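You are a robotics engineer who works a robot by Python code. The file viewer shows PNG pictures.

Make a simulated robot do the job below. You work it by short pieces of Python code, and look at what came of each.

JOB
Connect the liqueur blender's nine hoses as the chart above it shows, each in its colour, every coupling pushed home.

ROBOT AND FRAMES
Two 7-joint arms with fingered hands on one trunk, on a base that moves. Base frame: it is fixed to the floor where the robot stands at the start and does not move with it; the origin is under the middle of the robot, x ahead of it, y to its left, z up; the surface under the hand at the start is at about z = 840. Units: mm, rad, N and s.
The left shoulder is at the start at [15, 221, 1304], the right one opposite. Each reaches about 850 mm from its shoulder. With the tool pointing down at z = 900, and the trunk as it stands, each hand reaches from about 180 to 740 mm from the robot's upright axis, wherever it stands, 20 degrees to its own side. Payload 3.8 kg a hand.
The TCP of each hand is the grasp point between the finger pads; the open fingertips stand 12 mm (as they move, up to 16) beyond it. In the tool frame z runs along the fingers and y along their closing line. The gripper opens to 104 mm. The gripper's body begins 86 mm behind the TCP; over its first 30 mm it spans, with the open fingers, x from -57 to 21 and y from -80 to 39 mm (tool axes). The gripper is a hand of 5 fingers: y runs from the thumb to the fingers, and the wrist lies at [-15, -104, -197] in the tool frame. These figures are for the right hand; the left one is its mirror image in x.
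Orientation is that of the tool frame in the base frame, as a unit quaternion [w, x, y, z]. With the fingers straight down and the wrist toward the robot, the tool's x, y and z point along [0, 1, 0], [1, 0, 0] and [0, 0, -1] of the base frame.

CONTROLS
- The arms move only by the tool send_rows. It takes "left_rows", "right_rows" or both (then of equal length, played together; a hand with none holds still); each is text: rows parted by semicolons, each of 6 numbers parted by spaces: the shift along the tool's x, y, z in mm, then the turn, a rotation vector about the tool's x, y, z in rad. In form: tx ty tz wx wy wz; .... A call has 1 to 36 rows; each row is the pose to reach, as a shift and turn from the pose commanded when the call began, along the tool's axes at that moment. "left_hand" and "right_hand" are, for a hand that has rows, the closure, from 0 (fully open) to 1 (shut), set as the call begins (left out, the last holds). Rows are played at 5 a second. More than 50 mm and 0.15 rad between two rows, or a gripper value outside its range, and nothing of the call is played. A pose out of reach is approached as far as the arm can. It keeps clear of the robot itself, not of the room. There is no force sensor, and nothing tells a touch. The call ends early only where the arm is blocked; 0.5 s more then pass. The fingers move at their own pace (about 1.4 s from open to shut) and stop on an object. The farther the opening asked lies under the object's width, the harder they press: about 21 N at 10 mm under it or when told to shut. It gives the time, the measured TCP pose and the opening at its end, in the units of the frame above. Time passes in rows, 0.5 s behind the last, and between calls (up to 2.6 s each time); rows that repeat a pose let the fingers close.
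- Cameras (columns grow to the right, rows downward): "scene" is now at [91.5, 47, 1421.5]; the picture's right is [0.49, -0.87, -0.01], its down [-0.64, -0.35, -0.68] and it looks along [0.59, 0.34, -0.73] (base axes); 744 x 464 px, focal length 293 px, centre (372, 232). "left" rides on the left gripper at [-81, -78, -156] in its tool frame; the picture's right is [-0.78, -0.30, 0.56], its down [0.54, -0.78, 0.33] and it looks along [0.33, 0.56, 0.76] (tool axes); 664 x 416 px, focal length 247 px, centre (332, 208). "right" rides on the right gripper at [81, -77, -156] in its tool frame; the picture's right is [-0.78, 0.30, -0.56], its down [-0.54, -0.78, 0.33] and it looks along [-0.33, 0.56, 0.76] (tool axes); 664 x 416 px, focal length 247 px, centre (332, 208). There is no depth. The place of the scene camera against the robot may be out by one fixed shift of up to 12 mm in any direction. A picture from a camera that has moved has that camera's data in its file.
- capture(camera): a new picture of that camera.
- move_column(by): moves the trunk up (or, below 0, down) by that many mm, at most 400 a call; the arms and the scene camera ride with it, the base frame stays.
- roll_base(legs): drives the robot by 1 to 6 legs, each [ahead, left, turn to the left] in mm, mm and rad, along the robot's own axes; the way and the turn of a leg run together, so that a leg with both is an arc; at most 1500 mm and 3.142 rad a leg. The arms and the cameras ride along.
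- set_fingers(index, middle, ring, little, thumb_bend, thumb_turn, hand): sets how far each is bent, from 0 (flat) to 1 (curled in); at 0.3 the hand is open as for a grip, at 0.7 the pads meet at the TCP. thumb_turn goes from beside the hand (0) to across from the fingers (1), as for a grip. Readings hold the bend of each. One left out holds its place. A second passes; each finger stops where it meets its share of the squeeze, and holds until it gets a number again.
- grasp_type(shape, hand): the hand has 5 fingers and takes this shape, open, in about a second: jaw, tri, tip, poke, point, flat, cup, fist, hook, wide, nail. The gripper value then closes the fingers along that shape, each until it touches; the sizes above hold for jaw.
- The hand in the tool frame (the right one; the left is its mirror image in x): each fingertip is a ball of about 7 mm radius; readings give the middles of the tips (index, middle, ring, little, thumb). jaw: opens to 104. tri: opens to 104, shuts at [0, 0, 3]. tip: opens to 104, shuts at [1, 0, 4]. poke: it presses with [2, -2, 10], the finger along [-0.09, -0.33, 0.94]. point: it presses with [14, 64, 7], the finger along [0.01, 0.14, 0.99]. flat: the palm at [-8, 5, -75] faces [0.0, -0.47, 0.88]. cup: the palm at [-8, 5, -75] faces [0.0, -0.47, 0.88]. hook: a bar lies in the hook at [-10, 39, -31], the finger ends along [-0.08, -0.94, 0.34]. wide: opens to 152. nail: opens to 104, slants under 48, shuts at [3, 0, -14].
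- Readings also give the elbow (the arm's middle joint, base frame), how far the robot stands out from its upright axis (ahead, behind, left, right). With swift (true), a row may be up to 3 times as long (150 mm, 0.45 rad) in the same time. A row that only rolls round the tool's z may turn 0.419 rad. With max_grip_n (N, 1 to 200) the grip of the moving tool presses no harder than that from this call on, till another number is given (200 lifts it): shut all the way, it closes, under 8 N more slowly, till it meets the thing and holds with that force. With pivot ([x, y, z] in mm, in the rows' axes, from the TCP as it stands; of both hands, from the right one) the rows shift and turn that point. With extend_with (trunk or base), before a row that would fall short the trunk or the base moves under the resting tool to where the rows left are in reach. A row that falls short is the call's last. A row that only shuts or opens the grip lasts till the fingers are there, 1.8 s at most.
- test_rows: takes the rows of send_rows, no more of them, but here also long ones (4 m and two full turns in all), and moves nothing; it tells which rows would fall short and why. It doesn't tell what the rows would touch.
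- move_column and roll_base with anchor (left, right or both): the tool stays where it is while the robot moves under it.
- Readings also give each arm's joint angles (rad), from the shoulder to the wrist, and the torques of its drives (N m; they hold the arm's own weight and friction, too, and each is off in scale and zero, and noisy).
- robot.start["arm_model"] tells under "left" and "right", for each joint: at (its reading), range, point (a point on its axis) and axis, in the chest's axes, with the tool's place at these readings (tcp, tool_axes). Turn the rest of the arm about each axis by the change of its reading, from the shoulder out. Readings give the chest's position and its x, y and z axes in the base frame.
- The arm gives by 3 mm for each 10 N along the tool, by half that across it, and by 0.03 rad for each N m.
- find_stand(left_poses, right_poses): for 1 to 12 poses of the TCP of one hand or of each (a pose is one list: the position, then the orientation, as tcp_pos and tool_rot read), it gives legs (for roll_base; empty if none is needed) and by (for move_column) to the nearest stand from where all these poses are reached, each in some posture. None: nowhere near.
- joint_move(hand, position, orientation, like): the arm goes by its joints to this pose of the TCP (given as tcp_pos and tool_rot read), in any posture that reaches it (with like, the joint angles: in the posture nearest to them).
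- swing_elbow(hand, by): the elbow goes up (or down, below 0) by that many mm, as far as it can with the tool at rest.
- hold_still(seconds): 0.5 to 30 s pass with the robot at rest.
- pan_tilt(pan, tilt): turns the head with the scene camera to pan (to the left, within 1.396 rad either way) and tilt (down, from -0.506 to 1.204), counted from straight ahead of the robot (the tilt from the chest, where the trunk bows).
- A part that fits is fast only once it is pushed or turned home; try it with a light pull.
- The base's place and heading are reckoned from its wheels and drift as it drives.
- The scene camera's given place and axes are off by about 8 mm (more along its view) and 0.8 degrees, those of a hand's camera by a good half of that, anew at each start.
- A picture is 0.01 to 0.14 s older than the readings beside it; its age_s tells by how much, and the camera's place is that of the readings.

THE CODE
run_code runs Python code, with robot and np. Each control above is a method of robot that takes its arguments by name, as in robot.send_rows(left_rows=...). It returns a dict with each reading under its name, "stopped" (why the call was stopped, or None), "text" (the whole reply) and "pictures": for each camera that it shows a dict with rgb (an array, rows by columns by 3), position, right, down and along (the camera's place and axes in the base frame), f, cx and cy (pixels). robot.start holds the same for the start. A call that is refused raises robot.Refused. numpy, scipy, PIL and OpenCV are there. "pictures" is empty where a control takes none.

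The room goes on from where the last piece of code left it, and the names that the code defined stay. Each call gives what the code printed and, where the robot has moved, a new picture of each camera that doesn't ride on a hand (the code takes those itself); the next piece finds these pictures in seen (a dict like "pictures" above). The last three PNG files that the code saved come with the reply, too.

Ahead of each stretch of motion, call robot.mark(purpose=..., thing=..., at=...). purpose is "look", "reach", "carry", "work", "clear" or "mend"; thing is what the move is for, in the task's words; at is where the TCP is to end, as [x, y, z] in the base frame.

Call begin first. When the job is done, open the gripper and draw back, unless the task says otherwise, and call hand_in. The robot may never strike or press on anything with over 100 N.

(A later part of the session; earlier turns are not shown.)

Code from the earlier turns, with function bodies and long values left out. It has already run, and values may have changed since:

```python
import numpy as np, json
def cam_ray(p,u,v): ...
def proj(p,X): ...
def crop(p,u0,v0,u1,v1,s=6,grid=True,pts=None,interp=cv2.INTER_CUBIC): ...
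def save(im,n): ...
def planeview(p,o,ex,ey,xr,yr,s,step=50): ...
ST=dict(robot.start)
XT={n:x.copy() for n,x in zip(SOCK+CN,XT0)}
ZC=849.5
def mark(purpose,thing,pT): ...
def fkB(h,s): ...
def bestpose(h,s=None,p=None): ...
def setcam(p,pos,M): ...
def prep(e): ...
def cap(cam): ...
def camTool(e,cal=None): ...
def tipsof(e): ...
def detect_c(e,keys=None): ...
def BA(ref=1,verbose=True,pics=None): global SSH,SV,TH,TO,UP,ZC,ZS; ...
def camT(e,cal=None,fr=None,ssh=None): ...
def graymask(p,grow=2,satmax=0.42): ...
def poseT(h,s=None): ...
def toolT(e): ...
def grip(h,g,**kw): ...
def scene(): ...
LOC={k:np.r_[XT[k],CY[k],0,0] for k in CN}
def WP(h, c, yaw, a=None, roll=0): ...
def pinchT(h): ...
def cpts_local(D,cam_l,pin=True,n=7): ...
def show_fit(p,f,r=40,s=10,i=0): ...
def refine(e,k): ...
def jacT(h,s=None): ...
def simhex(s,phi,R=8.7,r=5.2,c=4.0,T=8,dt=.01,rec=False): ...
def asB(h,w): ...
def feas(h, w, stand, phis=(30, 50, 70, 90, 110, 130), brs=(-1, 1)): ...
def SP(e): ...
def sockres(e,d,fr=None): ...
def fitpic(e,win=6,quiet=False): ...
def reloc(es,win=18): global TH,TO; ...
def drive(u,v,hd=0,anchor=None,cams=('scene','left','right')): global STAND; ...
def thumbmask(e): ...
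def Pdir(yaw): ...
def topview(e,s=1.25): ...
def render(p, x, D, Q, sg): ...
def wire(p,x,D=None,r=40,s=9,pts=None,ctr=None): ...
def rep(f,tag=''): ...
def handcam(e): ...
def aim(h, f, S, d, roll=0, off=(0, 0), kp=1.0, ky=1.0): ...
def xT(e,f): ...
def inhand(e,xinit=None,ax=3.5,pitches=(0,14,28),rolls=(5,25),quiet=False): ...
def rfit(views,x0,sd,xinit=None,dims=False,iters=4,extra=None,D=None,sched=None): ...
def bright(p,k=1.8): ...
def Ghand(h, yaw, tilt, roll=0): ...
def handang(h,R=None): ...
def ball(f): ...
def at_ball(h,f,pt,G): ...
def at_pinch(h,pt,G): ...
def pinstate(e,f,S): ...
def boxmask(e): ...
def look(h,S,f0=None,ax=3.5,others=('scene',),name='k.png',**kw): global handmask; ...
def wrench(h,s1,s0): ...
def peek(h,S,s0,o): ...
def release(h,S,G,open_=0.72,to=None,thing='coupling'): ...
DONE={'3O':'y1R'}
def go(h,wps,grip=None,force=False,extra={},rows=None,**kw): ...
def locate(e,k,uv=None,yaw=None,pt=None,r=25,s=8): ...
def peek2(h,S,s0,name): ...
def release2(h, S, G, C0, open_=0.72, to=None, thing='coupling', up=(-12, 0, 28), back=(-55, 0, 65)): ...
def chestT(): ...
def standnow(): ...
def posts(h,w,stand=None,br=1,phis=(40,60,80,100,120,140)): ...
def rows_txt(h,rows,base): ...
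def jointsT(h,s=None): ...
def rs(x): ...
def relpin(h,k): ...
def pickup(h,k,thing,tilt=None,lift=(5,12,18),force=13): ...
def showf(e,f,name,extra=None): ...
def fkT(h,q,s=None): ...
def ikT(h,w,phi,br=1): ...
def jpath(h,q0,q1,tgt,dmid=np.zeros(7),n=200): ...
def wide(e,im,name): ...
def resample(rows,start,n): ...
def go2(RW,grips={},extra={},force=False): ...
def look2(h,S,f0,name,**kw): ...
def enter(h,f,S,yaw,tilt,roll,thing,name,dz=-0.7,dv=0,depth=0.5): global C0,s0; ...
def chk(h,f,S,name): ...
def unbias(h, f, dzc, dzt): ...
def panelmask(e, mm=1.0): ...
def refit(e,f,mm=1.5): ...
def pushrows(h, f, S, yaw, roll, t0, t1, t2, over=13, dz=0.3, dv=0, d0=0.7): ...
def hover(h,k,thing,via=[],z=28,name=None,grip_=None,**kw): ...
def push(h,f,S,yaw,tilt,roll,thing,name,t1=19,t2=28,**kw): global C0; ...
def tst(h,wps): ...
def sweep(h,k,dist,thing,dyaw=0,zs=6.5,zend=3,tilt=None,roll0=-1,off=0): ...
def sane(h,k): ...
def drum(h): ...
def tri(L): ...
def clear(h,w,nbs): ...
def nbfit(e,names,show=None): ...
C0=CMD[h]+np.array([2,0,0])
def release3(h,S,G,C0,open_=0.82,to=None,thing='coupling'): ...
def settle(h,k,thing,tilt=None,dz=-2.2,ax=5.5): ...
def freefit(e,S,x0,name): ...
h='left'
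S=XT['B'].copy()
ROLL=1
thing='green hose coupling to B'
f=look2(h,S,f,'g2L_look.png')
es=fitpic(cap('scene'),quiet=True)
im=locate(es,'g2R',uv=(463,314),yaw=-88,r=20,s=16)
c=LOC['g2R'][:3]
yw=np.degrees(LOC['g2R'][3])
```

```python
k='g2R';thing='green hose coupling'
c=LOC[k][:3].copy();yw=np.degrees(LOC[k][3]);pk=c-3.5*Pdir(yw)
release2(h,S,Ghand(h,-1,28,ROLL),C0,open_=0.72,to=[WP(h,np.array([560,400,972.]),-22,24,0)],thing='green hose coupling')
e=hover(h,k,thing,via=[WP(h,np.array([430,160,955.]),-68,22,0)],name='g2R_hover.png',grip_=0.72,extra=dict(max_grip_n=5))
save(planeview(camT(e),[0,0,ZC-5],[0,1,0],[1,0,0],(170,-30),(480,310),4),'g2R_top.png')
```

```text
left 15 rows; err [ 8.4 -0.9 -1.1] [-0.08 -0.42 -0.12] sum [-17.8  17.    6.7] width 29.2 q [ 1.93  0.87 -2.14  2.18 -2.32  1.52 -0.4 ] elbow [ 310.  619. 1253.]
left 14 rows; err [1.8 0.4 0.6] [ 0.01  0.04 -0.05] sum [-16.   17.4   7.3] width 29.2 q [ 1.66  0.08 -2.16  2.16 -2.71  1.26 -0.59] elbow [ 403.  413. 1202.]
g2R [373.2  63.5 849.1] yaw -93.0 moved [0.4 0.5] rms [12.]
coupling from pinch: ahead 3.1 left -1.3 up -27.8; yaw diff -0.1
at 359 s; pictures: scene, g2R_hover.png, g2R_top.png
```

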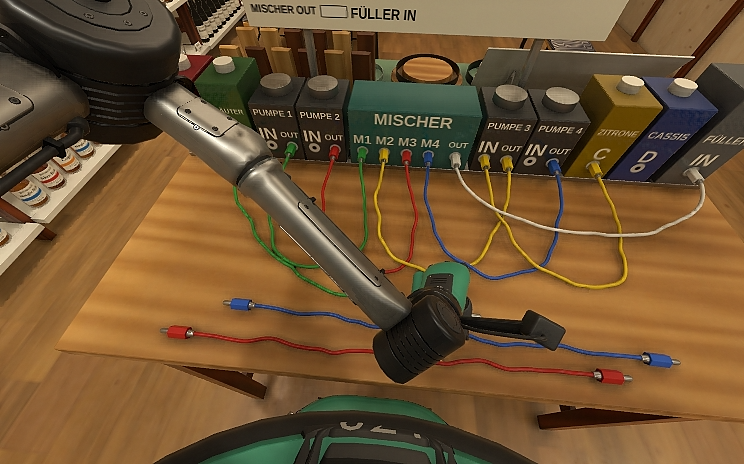

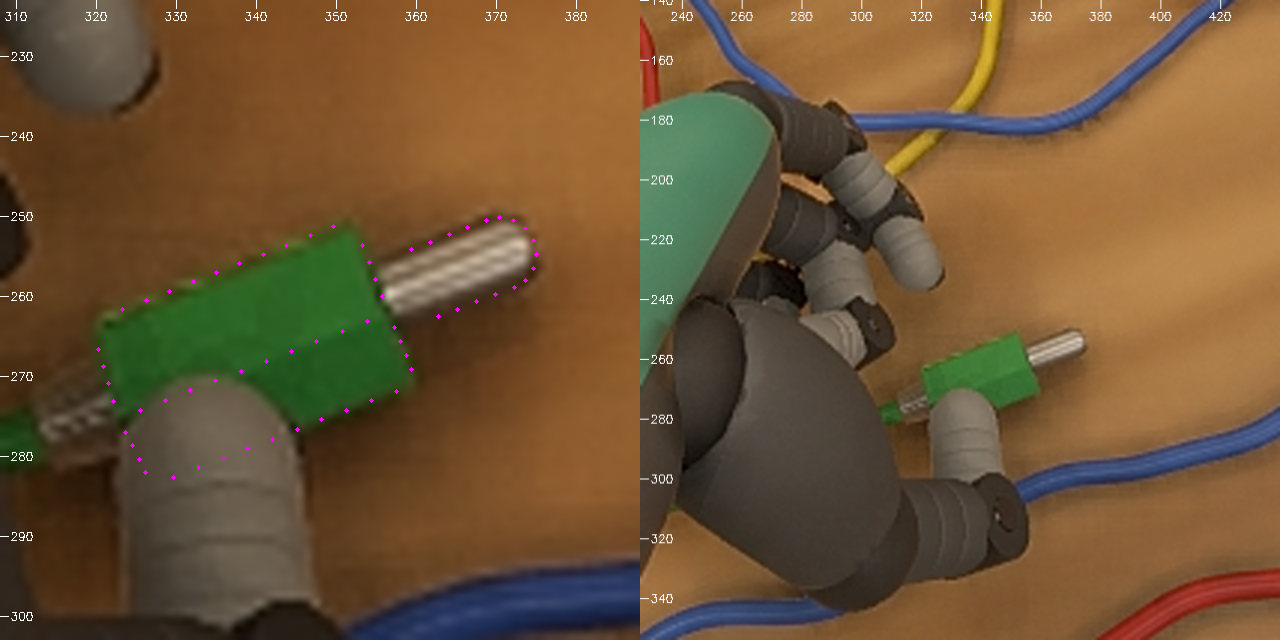

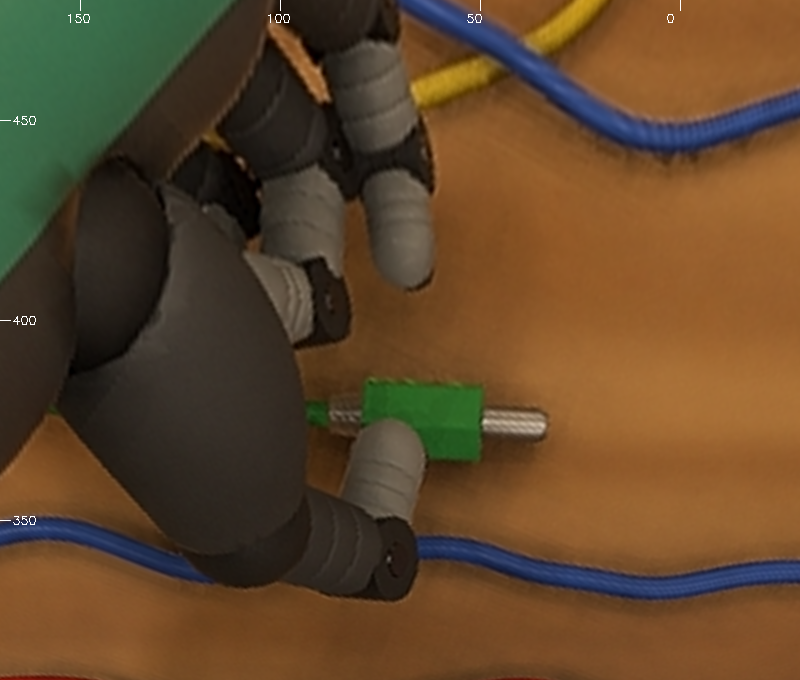

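```python
e,im=sweep(h,k,25,thing,6);wide(e,im,'g2R_sweep.png');print(sane(h,k))
```

```text
left 11 rows; err [-0.6  0.1  1.2] [0.06 0.16 0.09] sum [-16.6  17.5   8.5] width 30.0 q [ 1.6   0.06 -2.18  2.05 -2.71  1.28 -0.55] elbow [ 404.  405. 1183.]
g2R [397.   64.  849.1] yaw -83.6 moved [23.8  0.4] rms [10.1]
coupling from pinch: ahead 2.5 left 0.3 up -3.5; yaw diff 3.4
True
at 361 s; pictures: scene, g2R_sweep.png
```

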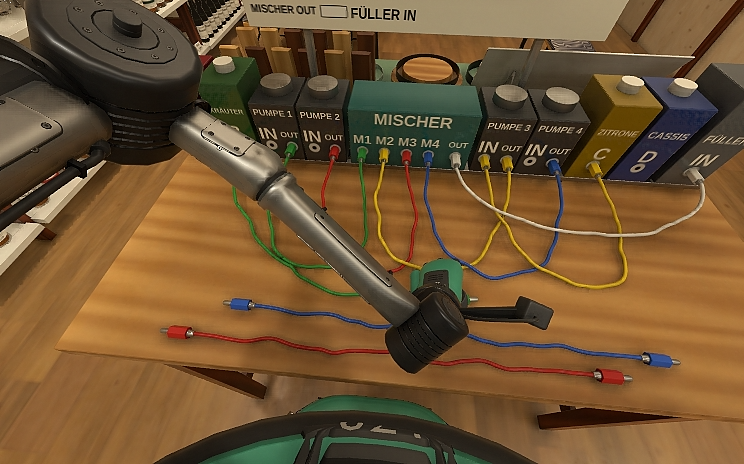

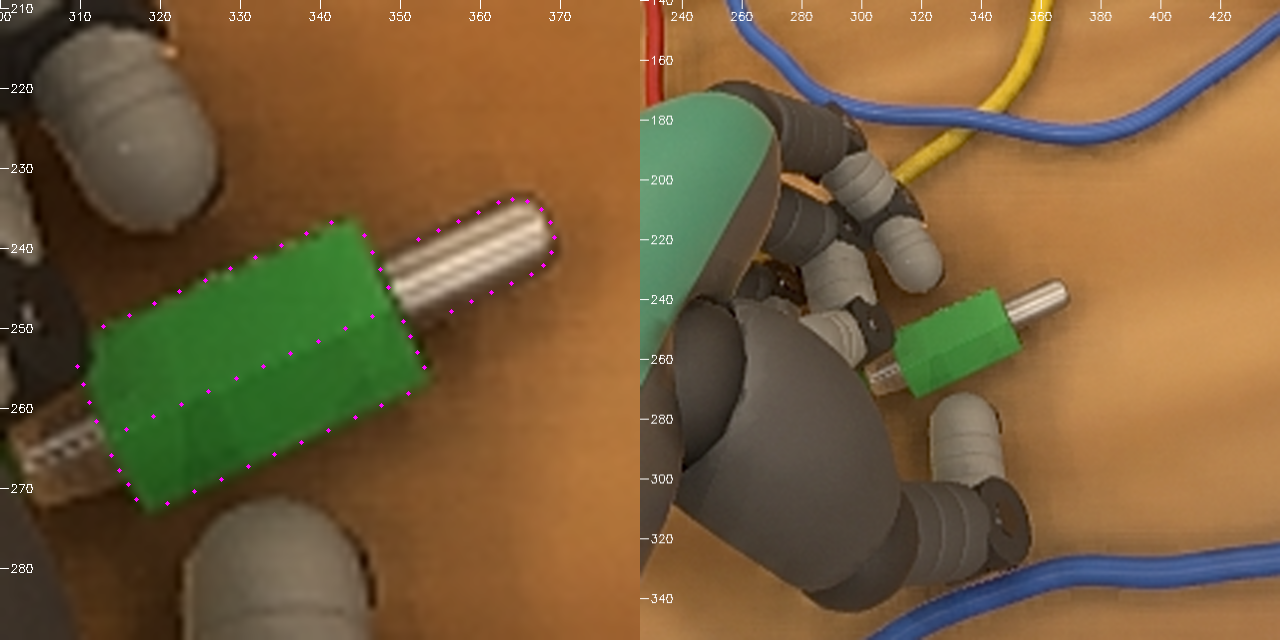

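```python
if settle(h,k,thing,ax=6):
    e,f=pickup(h,k,thing); showf(e,f,'g2R_pick.png')
else: print('not centred')
```

```text
left 3 rows; err [-0.5  2.8  1.9] [-0.13 -0.12  0.13] sum [-17.1  20.3  10.4] width 29.5 q [ 1.57  0.05 -2.18  2.04 -2.72  1.34 -0.51] elbow [ 402.  402. 1174.]
coupling from pinch: ahead 8.9 left 0.2 up 0.3; yaw diff -0.1
width 14.2 tips [-2.6, 12.7, -13.8] [-4.1, -16.3, -16.2] [0.74, 0.97, 0.99, 1.0, 0.5, 1.0]
left 3 rows; err [ 1.4 -1.6 -1.8] [ 0.16 -0.14  0.1 ] sum [-15.7  18.7   8.6] width 14.7 q [ 1.6   0.06 -2.15  2.08 -2.68  1.36 -0.52] elbow [ 400.  403. 1185.]
 lifted: width 14.7 [-2.6, 12.7, -13.8] [-3.5, -17.2, -15.4]
   starts: [(10.8, -3, 9), (10.8, -4, 9), (10.8, -4, 9), (10.8, -3, 9), (14.3, -3, 47), (14.7, -7, 46)]
hand tip [36.5 -1.2 -2.6] [ 6.6 -0.2 -0.8] ypr [-2.  -3.5  8.6] sd [0.1 0.2 0.3] [0.3 0.6 0.5] rms [10.9]
at 365 s; pictures: scene, g2R_pick.png
```

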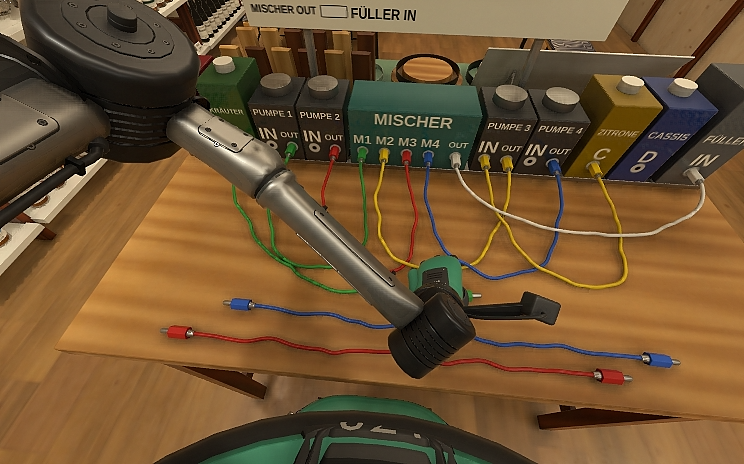

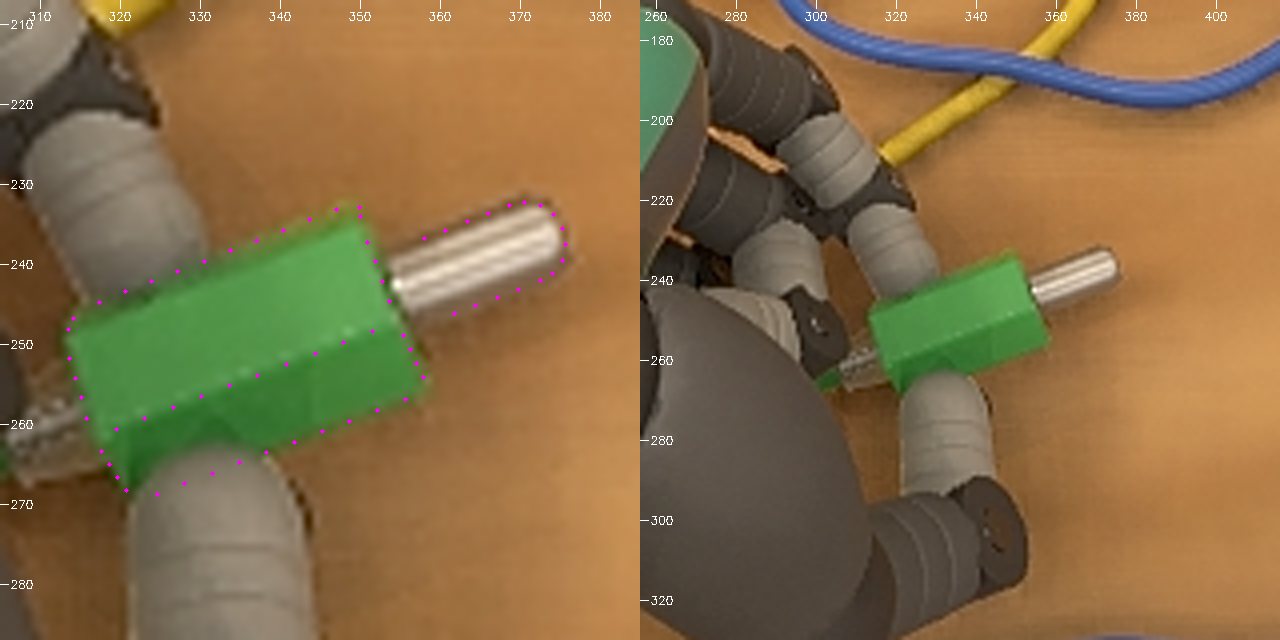

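```python
grip(h,1.0,max_grip_n=15);e=cap(h);f=inhand(e,f['x'],pitches=(-7,3),rolls=(5,25))
S=XT['1I'].copy();f['x'][4]=0;thing='green hose coupling to PUMPE 1 IN'
for ro in(10,14,17,20):
    print(ro,[clear(h,at_pinch(h,S+[x,0,0.5],Ghand(h,0,t,ro)),[XT['1O'],XT['B']]) for x,t in((-33,21),(-20,20),(-14,28))])
ROLL=17;G=Ghand(h,0,22,ROLL)
mark('carry',thing,S+[-45,0,0])
go(h,[WP(h,np.array([435,90,915.]),-72,22,0),WP(h,np.array([545,290,950.]),-30,22,6),at_ball(h,f,S+[-48,-8,22],Ghand(h,-3,22,ROLL)),at_ball(h,f,S+[-17,0,1],G)],vmax=32,acc=10,blend=35,endslow=(10,6))
f=look2(h,S,f,'g2R_look.png')
```

```text
width 12.2 tips [-3.0, 12.9, -13.1] [-2.1, -15.1, -14.8] [0.74, 1.0, 1.0, 1.0, 0.5, 1.0]
   starts: [(10.3, -4, 10), (10.4, -4, 10), (10.4, -4, 10), (10.4, -4, 10), (10.4, -4, 10)]
hand tip [36.7 -1.6 -2.7] [ 6.8 -0.1 -0.8] ypr [-2.7 -3.7 10.2] sd [0.1 0.2 0.3] [0.3 0.6 0.5] rms [10.5] 
10 [(np.float64(3.0), np.float64(14.9)), (np.float64(-0.1), np.float64(11.5)), (np.float64(-0.6), np.float64(11.3))]
14 [(np.float64(5.4), np.float64(13.3)), (np.float64(2.2), np.float64(9.9)), (np.float64(1.7), np.float64(9.8))]
17 [(np.float64(6.8), np.float64(12.5)), (np.float64(4.0), np.float64(9.0)), (np.float64(3.5), np.float64(9.2))]
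20 [(np.float64(8.3), np.float64(12.0)), (np.float64(5.9), np.float64(8.4)), (np.float64(5.3), np.float64(8.6))]
left 21 rows; err [-0.5  0.6  1.6] [ 0.03  0.16 -0.12] sum [-16.2  19.3  10.2] width 11.2 q [ 1.61  0.8  -1.93  1.57 -2.1   1.27 -0.44] elbow [ 333.  598. 1201.]
  left sockets ['1I', '2I'] rms 0.02 dp [ 0.4 -0.2  0.2] [0.4 0.3 0.5]
hand tip [37.1  1.2 -2.1] [ 7.1  1.2 -1.7] ypr [ 0.1 -0.7 10.1] sd [0.1 0.2 0.4] [0.3 0.4 0.6] rms [18.6] 
  tip-socket [-12.6   2.1   0.7] pin yaw,pitch [1.8 5.8] pinch-socket [-49.7   0.4  -0.8] hand [-0.2 21.9 16.9]
at 370 s; pictures: scene, g2R_look.png
```

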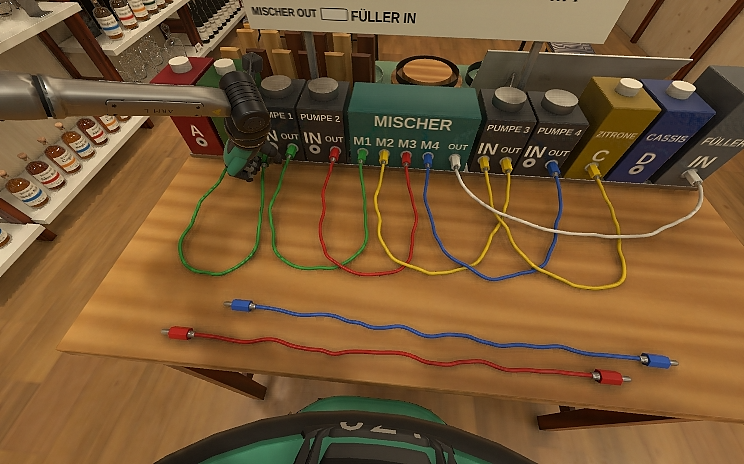

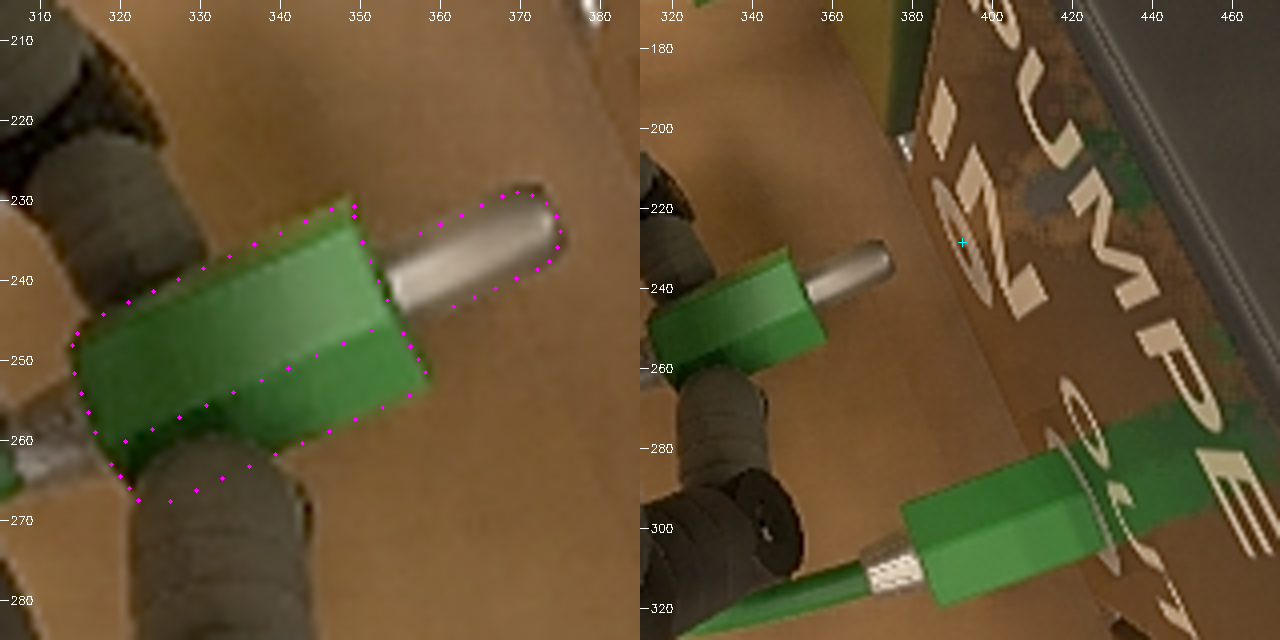

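```python
e=enter(h,f,S,-1.3,21,ROLL,thing,'g2R_enter.png',dz=0.0,depth=1.2)
```

```text
left 5 rows; err [-1.6  0.3 -2.3] [ 0.04 -0.33  0.37] sum [-17.8  19.6   7.9] width 11.2 q [ 1.6   0.75 -1.92  1.48 -2.08  1.25 -0.5 ] elbow [ 338.  589. 1196.]
  tip-socket [ 3.4 -0.4 -1.9] pin yaw,pitch [0.7 5.4] pinch-socket [-33.8  -1.4  -3.2] hand [-1.1 21.4 17. ]
[ 2.4  0.7 -0.9] [-3.0, 12.9, -13.1] [-3.4, -14.7, -15.2]
at 372 s; pictures: scene, g2R_enter.png
```

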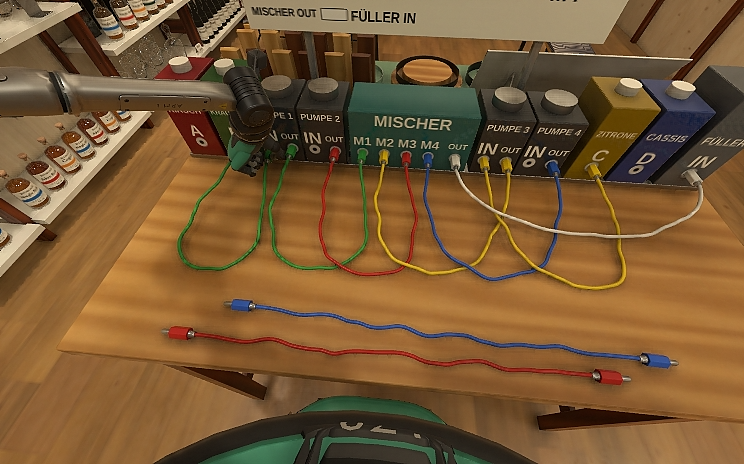

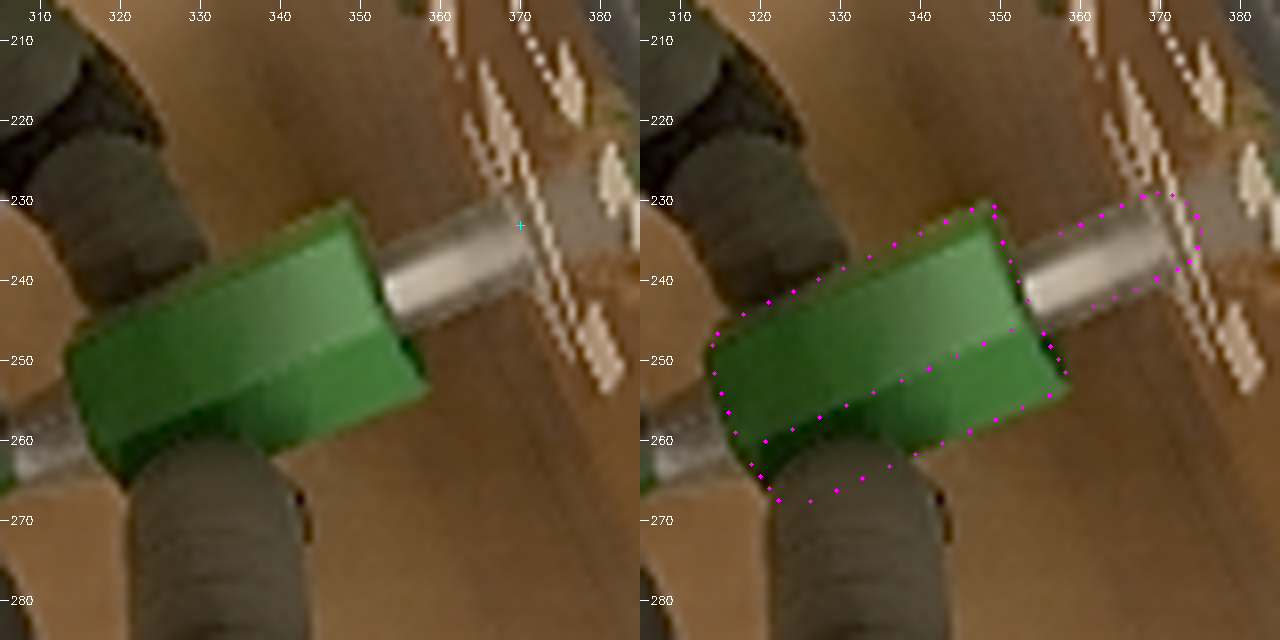

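```python
e=push(h,f,S,-1.0,21,ROLL,thing,'g2R_push.png',t1=19,t2=28,dz=0.7,dv=-0.7,d0=0.0)
```

```text
left 9 rows; err [-8.1  0.1 -1.5] [-0.09  0.46  0.02] sum [-25.9  19.7   6.4] width 10.4 q [ 1.58  0.73 -1.92  1.46 -2.16  1.2  -0.41] elbow [ 343.  583. 1190.]
pinch-socket [-16.4  -1.8   1.1] force [22.6  2.5  0.8] w 10.4 [-3.2, 11.4, -12.6] [0.7, -12.9, -17.1]
at 374 s; pictures: scene, g2R_push.png
```

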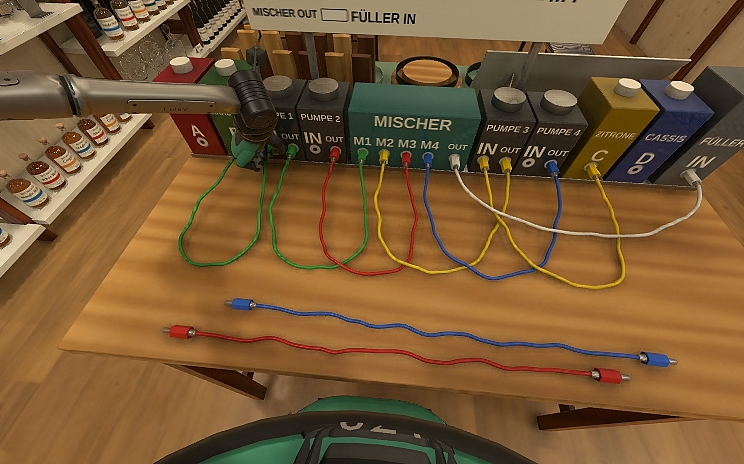

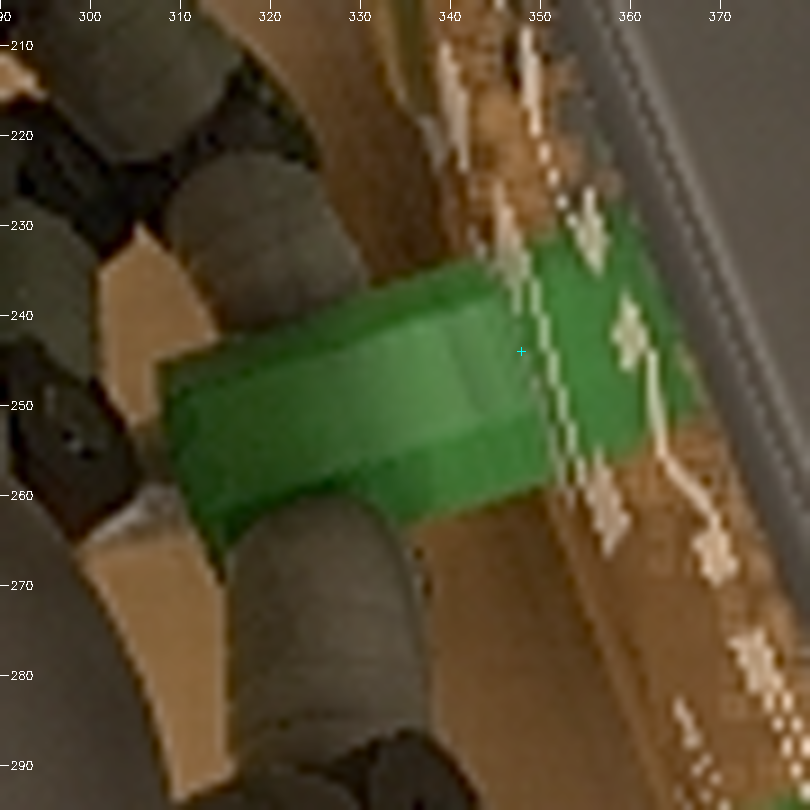

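```python
DONE['1I']='g2R'
release2(h,S,Ghand(h,-1,28,ROLL),C0,open_=0.77,to=[WP(h,np.array([500,620,1000.]),55,22,0)],thing='green hose coupling')
es=fitpic(cap('scene'),quiet=True)
ims=[locate(es,'b2R',pt=(330.6,-217),yaw=-90,r=20,s=16),locate(es,'r2R',pt=(301,-138),yaw=-90,r=20,s=16)]
save(np.concatenate(ims,1),'b2R_loc.png');save(topview(es),'top_a3.png')
c=LOC['b2R'][:3];yw=np.degrees(LOC['b2R'][3]);print(feas('right',WP('right',c-5.5*Pdir(yw),yw,22,-1),standnow()))
for u_ in(375,400):
  for v_ in(120,160,200,240):print(u_,v_,feas('right',WP('right',np.array([u_,v_-5,847.]),88,22,-1),standnow()))
```

```text
left 18 rows; err [8.3 2.7 2.4] [ 0.18 -0.07 -0.37] sum [-17.6  22.4   8.8] width 24.1 q [ 1.85  1.11 -1.97  1.79 -1.85  2.01  0.12] elbow [ 262.  657. 1239.]
b2R [ 330.6 -215.7  849.1] yaw -91.6 moved [0.  1.1] rms [16.5]
r2R [ 301.3 -138.   849.1] yaw -90.3 moved [-0.  -0.1] rms [11.2]
{-1: 'm0.22 phi110 q2=1.24 d382', 1: 'm0.22 phi110 q2=1.24 d382'}
375 120 {-1: 'm0.01 phi30 q2=0.70 d252', 1: 'm-0.22 phi50 q2=0.96 d252'}
375 160 {-1: 'm0.06 phi30 q2=0.68 d267', 1: 'm-0.14 phi30 q2=0.68 d267'}
375 200 {-1: 'm0.13 phi30 q2=0.61 d286', 1: 'm-0.02 phi130 q2=0.14 d286'}
375 240 {-1: 'm0.21 phi30 q2=0.50 d309', 1: 'm0.10 phi130 q2=0.01 d309'}
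400 120 {-1: 'm0.06 phi30 q2=0.64 d268', 1: 'm-0.25 phi50 q2=0.91 d268'}
400 160 {-1: 'm0.11 phi30 q2=0.63 d281', 1: 'm-0.14 phi130 q2=0.35 d281'}
400 200 {-1: 'm0.18 phi30 q2=0.56 d299', 1: 'm-0.02 phi130 q2=0.20 d299'}
400 240 {-1: 'm0.26 phi30 q2=0.46 d322', 1: 'm0.10 phi130 q2=0.07 d322'}
at 378 s; pictures: scene, b2R_loc.png, top_a3.png
```

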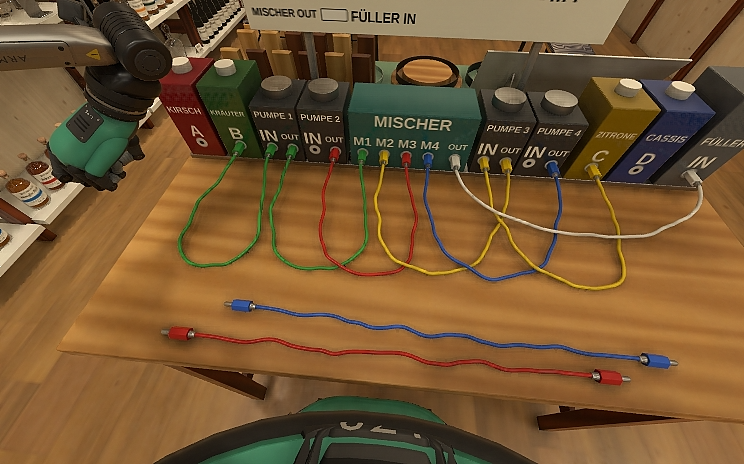

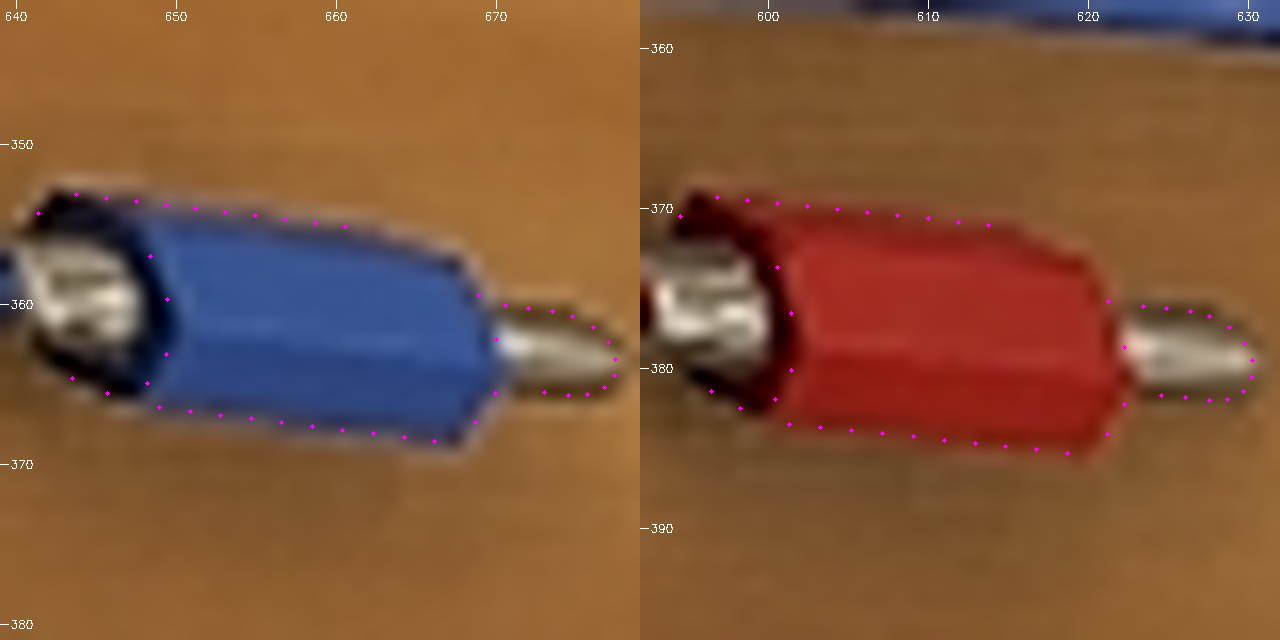

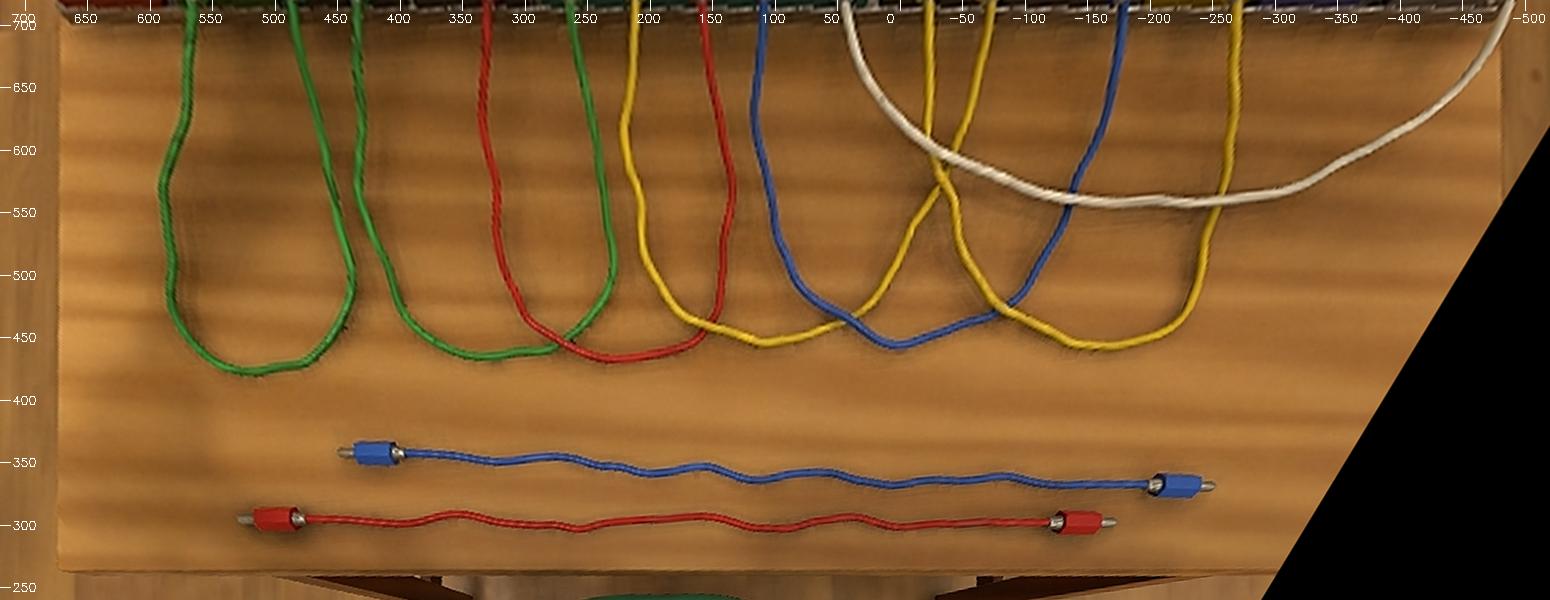

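```python
def ins(h,n,x,t,ro): return at_pinch(h,XT[n]+[x,0,0.5],Ghand(h,0,t,ro))
jobs={'b2R':('right',WP('right',np.array([330.6,-210,847.]),-91.6,22,-1)),'D':('right',ins('right','D',-33,24,1)),'D2':('right',ins('right','D',-8,30,1)),
'b2L150':('right',WP('right',np.array([375,150,847.]),90,22,-1)),'b2L190':('right',WP('right',np.array([375,190,847.]),90,22,-1)),'4I':('right',ins('right','4I',-45,8,4)),'4I2':('right',ins('right','4I',-8,20,5)),
'r2L':('left',WP('left',np.array([304,490,847.]),88,22,-1)),'A':('left',ins('left','A',-33,24,1)),'A2':('left',ins('left','A',-8,30,1)),
'r2R150':('left',WP('left',np.array([365,155,847.]),-90,22,-1)),'r2R115':('left',WP('left',np.array([365,115,847.]),-90,22,-1)),'2I':('left',ins('left','2I',-45,8,4)),'2I2':('left',ins('left','2I',-8,20,5))}
sn=standnow();print(sn,ST.get('chest'),[k_ for k_ in ST])
for st in [(sn[0],sn[1],0.3,1203),(sn[0],sn[1],0.3,1303),(sn[0]-70,sn[1],0.3,1253),(sn[0]-110,sn[1],0.3,1203)]:
    print('stand',np.round(st))
    for n,(h_,w) in jobs.items():
        r=feas(h_,w,st,phis=(50,70,90,110,130,150),brs=(1,));print('   ',n,r if r=='far' else r[1])
```

```text
(np.float64(81.2981963568974), np.float64(181.22496183441373), np.float64(0.2698343875765933), 1203) None ['stopped', 'text', 'clock', 'left_tcp_pos', 'left_tool_rot', 'left_width', 'left_shape', 'left_bend', 'left_fingertips', 'left_joint angles', 'left_joint torques', 'left_elbow', 'right_tcp_pos', 'right_tool_rot', 'right_width', 'right_shape', 'right_bend', 'right_fingertips', 'right_joint angles', 'right_joint torques', 'right_elbow', 'trunk travel left (down, up)', 'robot x, y, heading', 'stands out', 'chest position', 'chest axes', 'head pan, tilt', 'pictures', 'arm_model', "left joints allow a turn about the tool's z of", "right joints allow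 a turn about the tool's z of"]
stand [  81.  181.    0. 1203.]
    b2R m0.23 phi110 q2=1.24 d383
    D m0.48 phi110 q2=1.04 d515
    D2 m0.51 phi110 q2=1.01 d526
    b2L150 m-0.18 phi150 q2=0.03 d265
    b2L190 m-0.05 phi150 q2=-0.11 d283
    4I m0.50 phi110 q2=0.63 d513
    4I2 m0.55 phi110 q2=0.63 d516
    r2L m0.25 phi110 q2=1.03 d347
    A m0.48 phi110 q2=0.96 d501
    A2 m0.50 phi110 q2=0.92 d512
    r2R150 m-0.00 phi150 q2=-0.19 d288
    r2R115 m0.11 phi130 q2=-0.04 d312
    2I m0.42 phi110 q2=0.39 d530
    2I2 m0.53 phi110 q2=0.38 d533
stand [  81.  181.    0. 1303.]
    b2R m0.42 phi110 q2=1.07 d457
    D m0.48 phi110 q2=0.85 d569
    D2 m0.42 phi110 q2=0.79 d581
    b2L150 m-0.07 phi70 q2=0.85 d355
    b2L190 m-0.07 phi50 q2=0.71 d369
    4I m0.58 phi110 q2=0.47 d564
    4I2 m0.58 phi110 q2=0.45 d570
    r2L m0.41 phi110 q2=0.89 d426
    A m0.47 phi110 q2=0.78 d556
    A2 m0.40 phi110 q2=0.73 d569
    r2R150 m-0.06 phi50 q2=0.66 d372
    r2R115 m-0.06 phi130 q2=-0.15 d391
    2I m0.55 phi110 q2=0.22 d580
    2I2 m0.55 phi110 q2=0.20 d585
stand [  11.  181.    0. 1253.]
    b2R m0.32 phi110 q2=1.00 d475
    D m0.67 phi110 q2=0.66 d602
    D2 m0.49 phi110 q2=0.56 d614
    b2L150 m-0.22 phi70 q2=0.86 d350
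    b2L190 m-0.14 phi130 q2=0.24 d364
    4I m0.62 phi110 q2=0.29 d603
    4I2 m0.60 phi110 q2=0.27 d607
    r2L m0.38 phi110 q2=0.85 d442
    A m0.64 phi110 q2=0.62 d590
    A2 m0.60 phi110 q2=0.55 d602
    r2R150 m-0.10 phi130 q2=0.16 d366
    r2R115 m0.01 phi130 q2=0.04 d386
    2I m0.39 phi90 q2=0.01 d618
    2I2 m0.24 phi90 q2=-0.06 d622
stand [ -29.  181.    0. 1203.]
    b2R m0.24 phi110 q2=0.98 d478
    D m0.45 phi90 q2=0.55 d616
    D2 far
    b2L150 m-0.01 phi90 q2=0.86 d339
    b2L190 m0.02 phi110 q2=0.56 d353
    4I m0.33 phi90 q2=0.15 d620
    4I2 far
    r2L m0.29 phi110 q2=0.85 d443
    A m0.63 phi110 q2=0.53 d604
    A2 m0.47 phi110 q2=0.44 d615
    r2R150 m0.04 phi130 q2=0.26 d356
    r2R115 m0.13 phi130 q2=0.14 d375
    2I far
    2I2 far
at 378 s; pictures: none, as the robot has not moved
```

```python
h='right';k='b2R';thing='blue hose coupling'
e=hover(h,k,thing,name='b2R_hover.png',grip_=0.72,extra=dict(max_grip_n=5))
save(planeview(camT(e),[0,0,ZC-5],[0,1,0],[1,0,0],(-110,-300),(420,250),4),'b2R_top.png')
```

```text
right 11 rows; err [ 0.9 -2.8  0.5] [-0.04  0.19  0.18] sum [ 4.1 -6.5 -0.8] width 29.8 q [ 1.61  1.32 -2.09  2.   -1.6   1.8   0.88] elbow [ 213. -308. 1198.]
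b2R [ 332.2 -215.   849.1] yaw -92.0 moved [1.6 0.7] rms [9.1]
coupling from pinch: ahead -0.0 left 0.6 up -28.8; yaw diff -0.6
at 381 s; pictures: scene, b2R_hover.png, b2R_top.png
```

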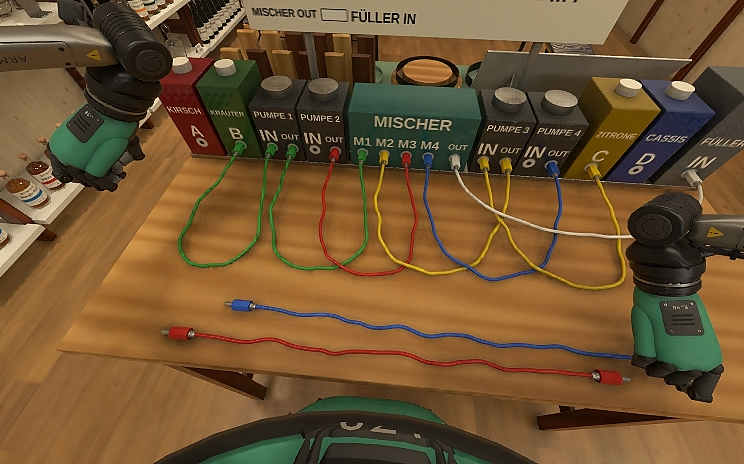

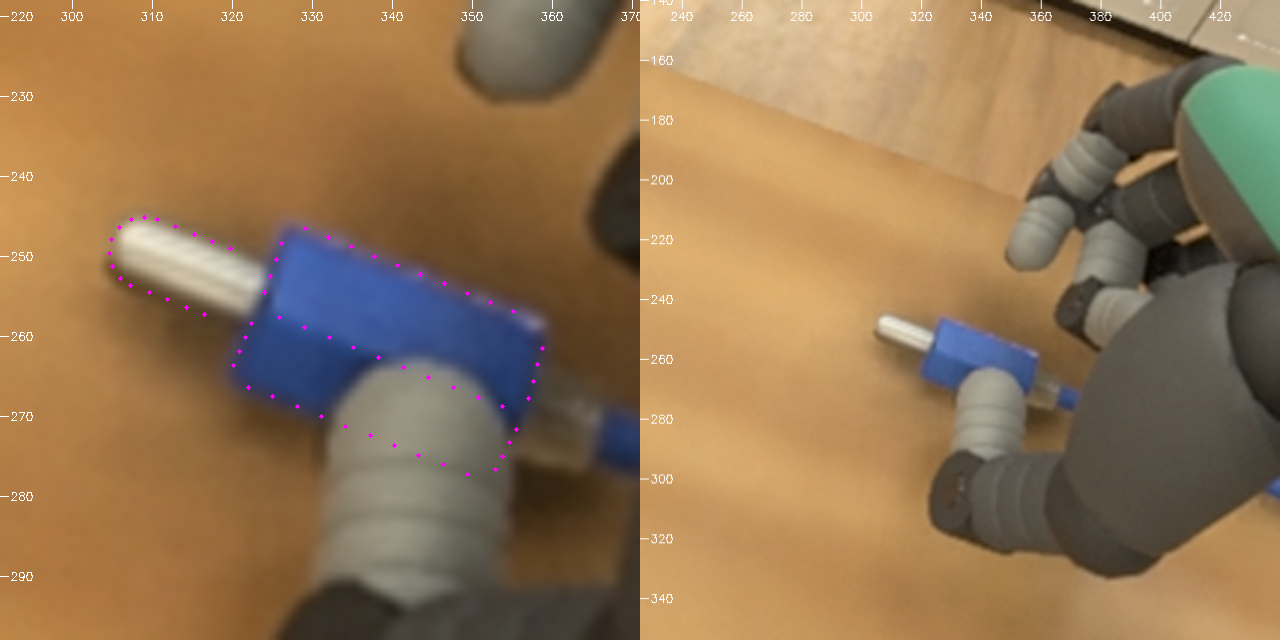

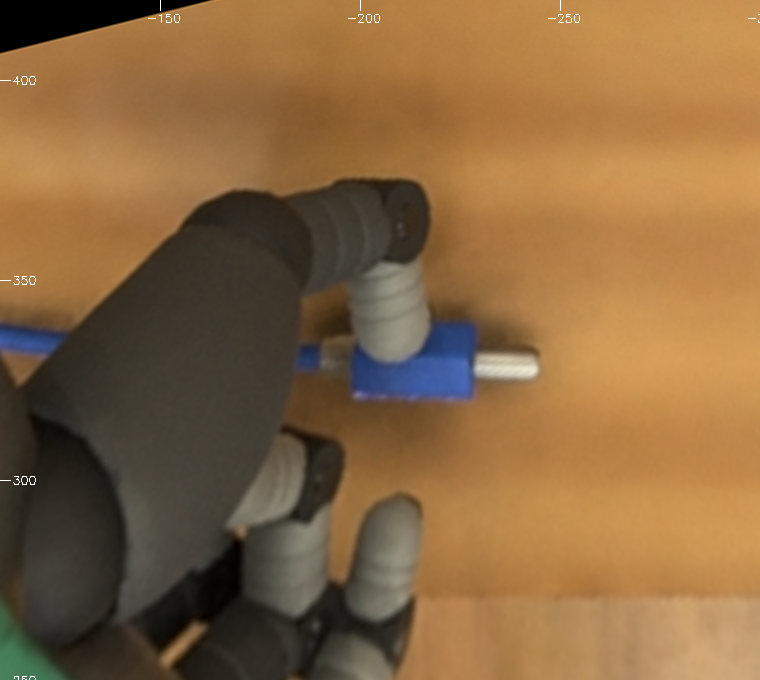

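```python
es=fitpic(cap('scene'),quiet=True);p=camT(es);P,R=poseT(h)
tips=np.array(ST[h+'_fingertips']);q=proj(p,P+tips@R.T);print(tips,q.round())
save(crop(bright(p,1.8),590,320,744,420,8,pts=q),'b2R_fing.png')
```

```text
[[  1.9  22.2 -14.1]
 [ -9.7  -3.9 -46.9]
 [-25.2  -6.6 -55.3]
 [-35.4  -7.8 -62.4]
 [  2.  -22.1 -14.7]] [[677. 374.]
 [666. 346.]
 [652. 342.]
 [644. 339.]
 [662. 340.]]
at 381 s; pictures: b2R_fing.png
```

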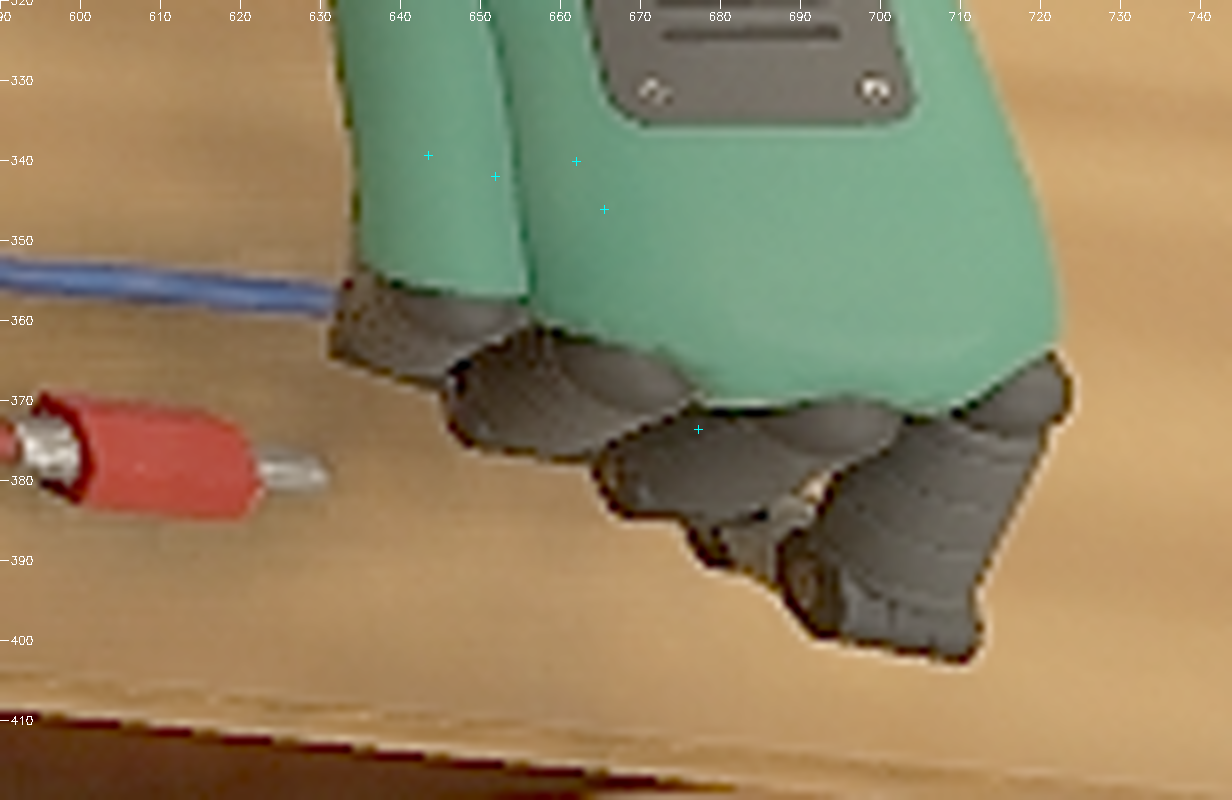

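```python
c=LOC[k][:3];yw=np.degrees(LOC[k][3]);P1,R1=WP(h,c-6*Pdir(yw)+[0,0,-1],yw,22,-1);low=[]
for nm,uv,xs in(('little',(638,359),(-38,-42)),('ring',(652,369),(-25,-28))):
    d_=cam_ray(p,*uv);o=R.T@(p['position']-P);d_=R.T@d_
    for x_ in xs:
        X=o+d_*(x_-o[0])/d_[0];Xw=P1+R1@X;print(nm,X.round(1),Xw.round(1),'bottom over table',round(Xw[2]-8-841.05,1));low.append(Xw[2]-8-841.05)
if min(low)>14 and settle(h,k,thing,ax=6):
    e,f=pickup(h,k,thing); showf(e,f,'b2R_pick.png')
```

```text
little [-38.    7.3 -25.3] [ 325.1 -166.4  842.7] bottom over table -6.4
little [-42.   10.7 -37.8] [ 322.2 -157.9  852.8] bottom over table 3.7
ring [-25.   18.5 -19.2] [ 313.4 -180.3  842.1] bottom over table -6.9
ring [-28.   20.7 -28. ] [ 311.6 -174.2  849.2] bottom over table 0.1
at 381 s; pictures: none, as the robot has not moved
```

```python
if settle(h,k,thing,ax=5.5):
    e,f=pickup(h,k,thing); showf(e,f,'b2R_pick.png')
else: print('not centred')
```

```text
right 5 rows; err [-0.4  1.6  2.1] [-0.11  0.01  0.03] sum [ 3.7 -4.9  1.3] width 29.9 q [ 1.62  1.24 -2.17  1.95 -1.59  1.71  0.9 ] elbow [ 231. -300. 1194.]
coupling from pinch: ahead 7.1 left 0.4 up 0.1; yaw diff -0.0
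width 17.7 tips [2.7, 13.8, -13.1] [3.0, -18.3, -15.3] [0.73, 0.93, 0.95, 0.96, 0.5, 1.0]
right 3 rows; err [ 0.9  0.1 -0.6] [0.06 0.1  0.01] sum [ 4.6 -4.8  0.7] width 14.5 q [ 1.65  1.27 -2.15  1.98 -1.57  1.76  0.9 ] elbow [ 226. -302. 1198.]
 lifted: width 14.5 [2.5, 13.2, -14.2] [3.2, -17.0, -14.8]
   starts: [(9.0, -3, -7), (9.0, -3, -7), (9.0, -3, -7), (9.0, -3, -7), (13.4, -3, -53), (13.4, -3, -53)]
hand tip [36.9  1.3 -1.1] [7.  0.7 0.6] ypr [ 1.1 -3.4 -7.1] sd [0.2 0.3 0.6] [0.6 1.  1. ] rms [9.]
at 384 s; pictures: scene, b2R_pick.png
```

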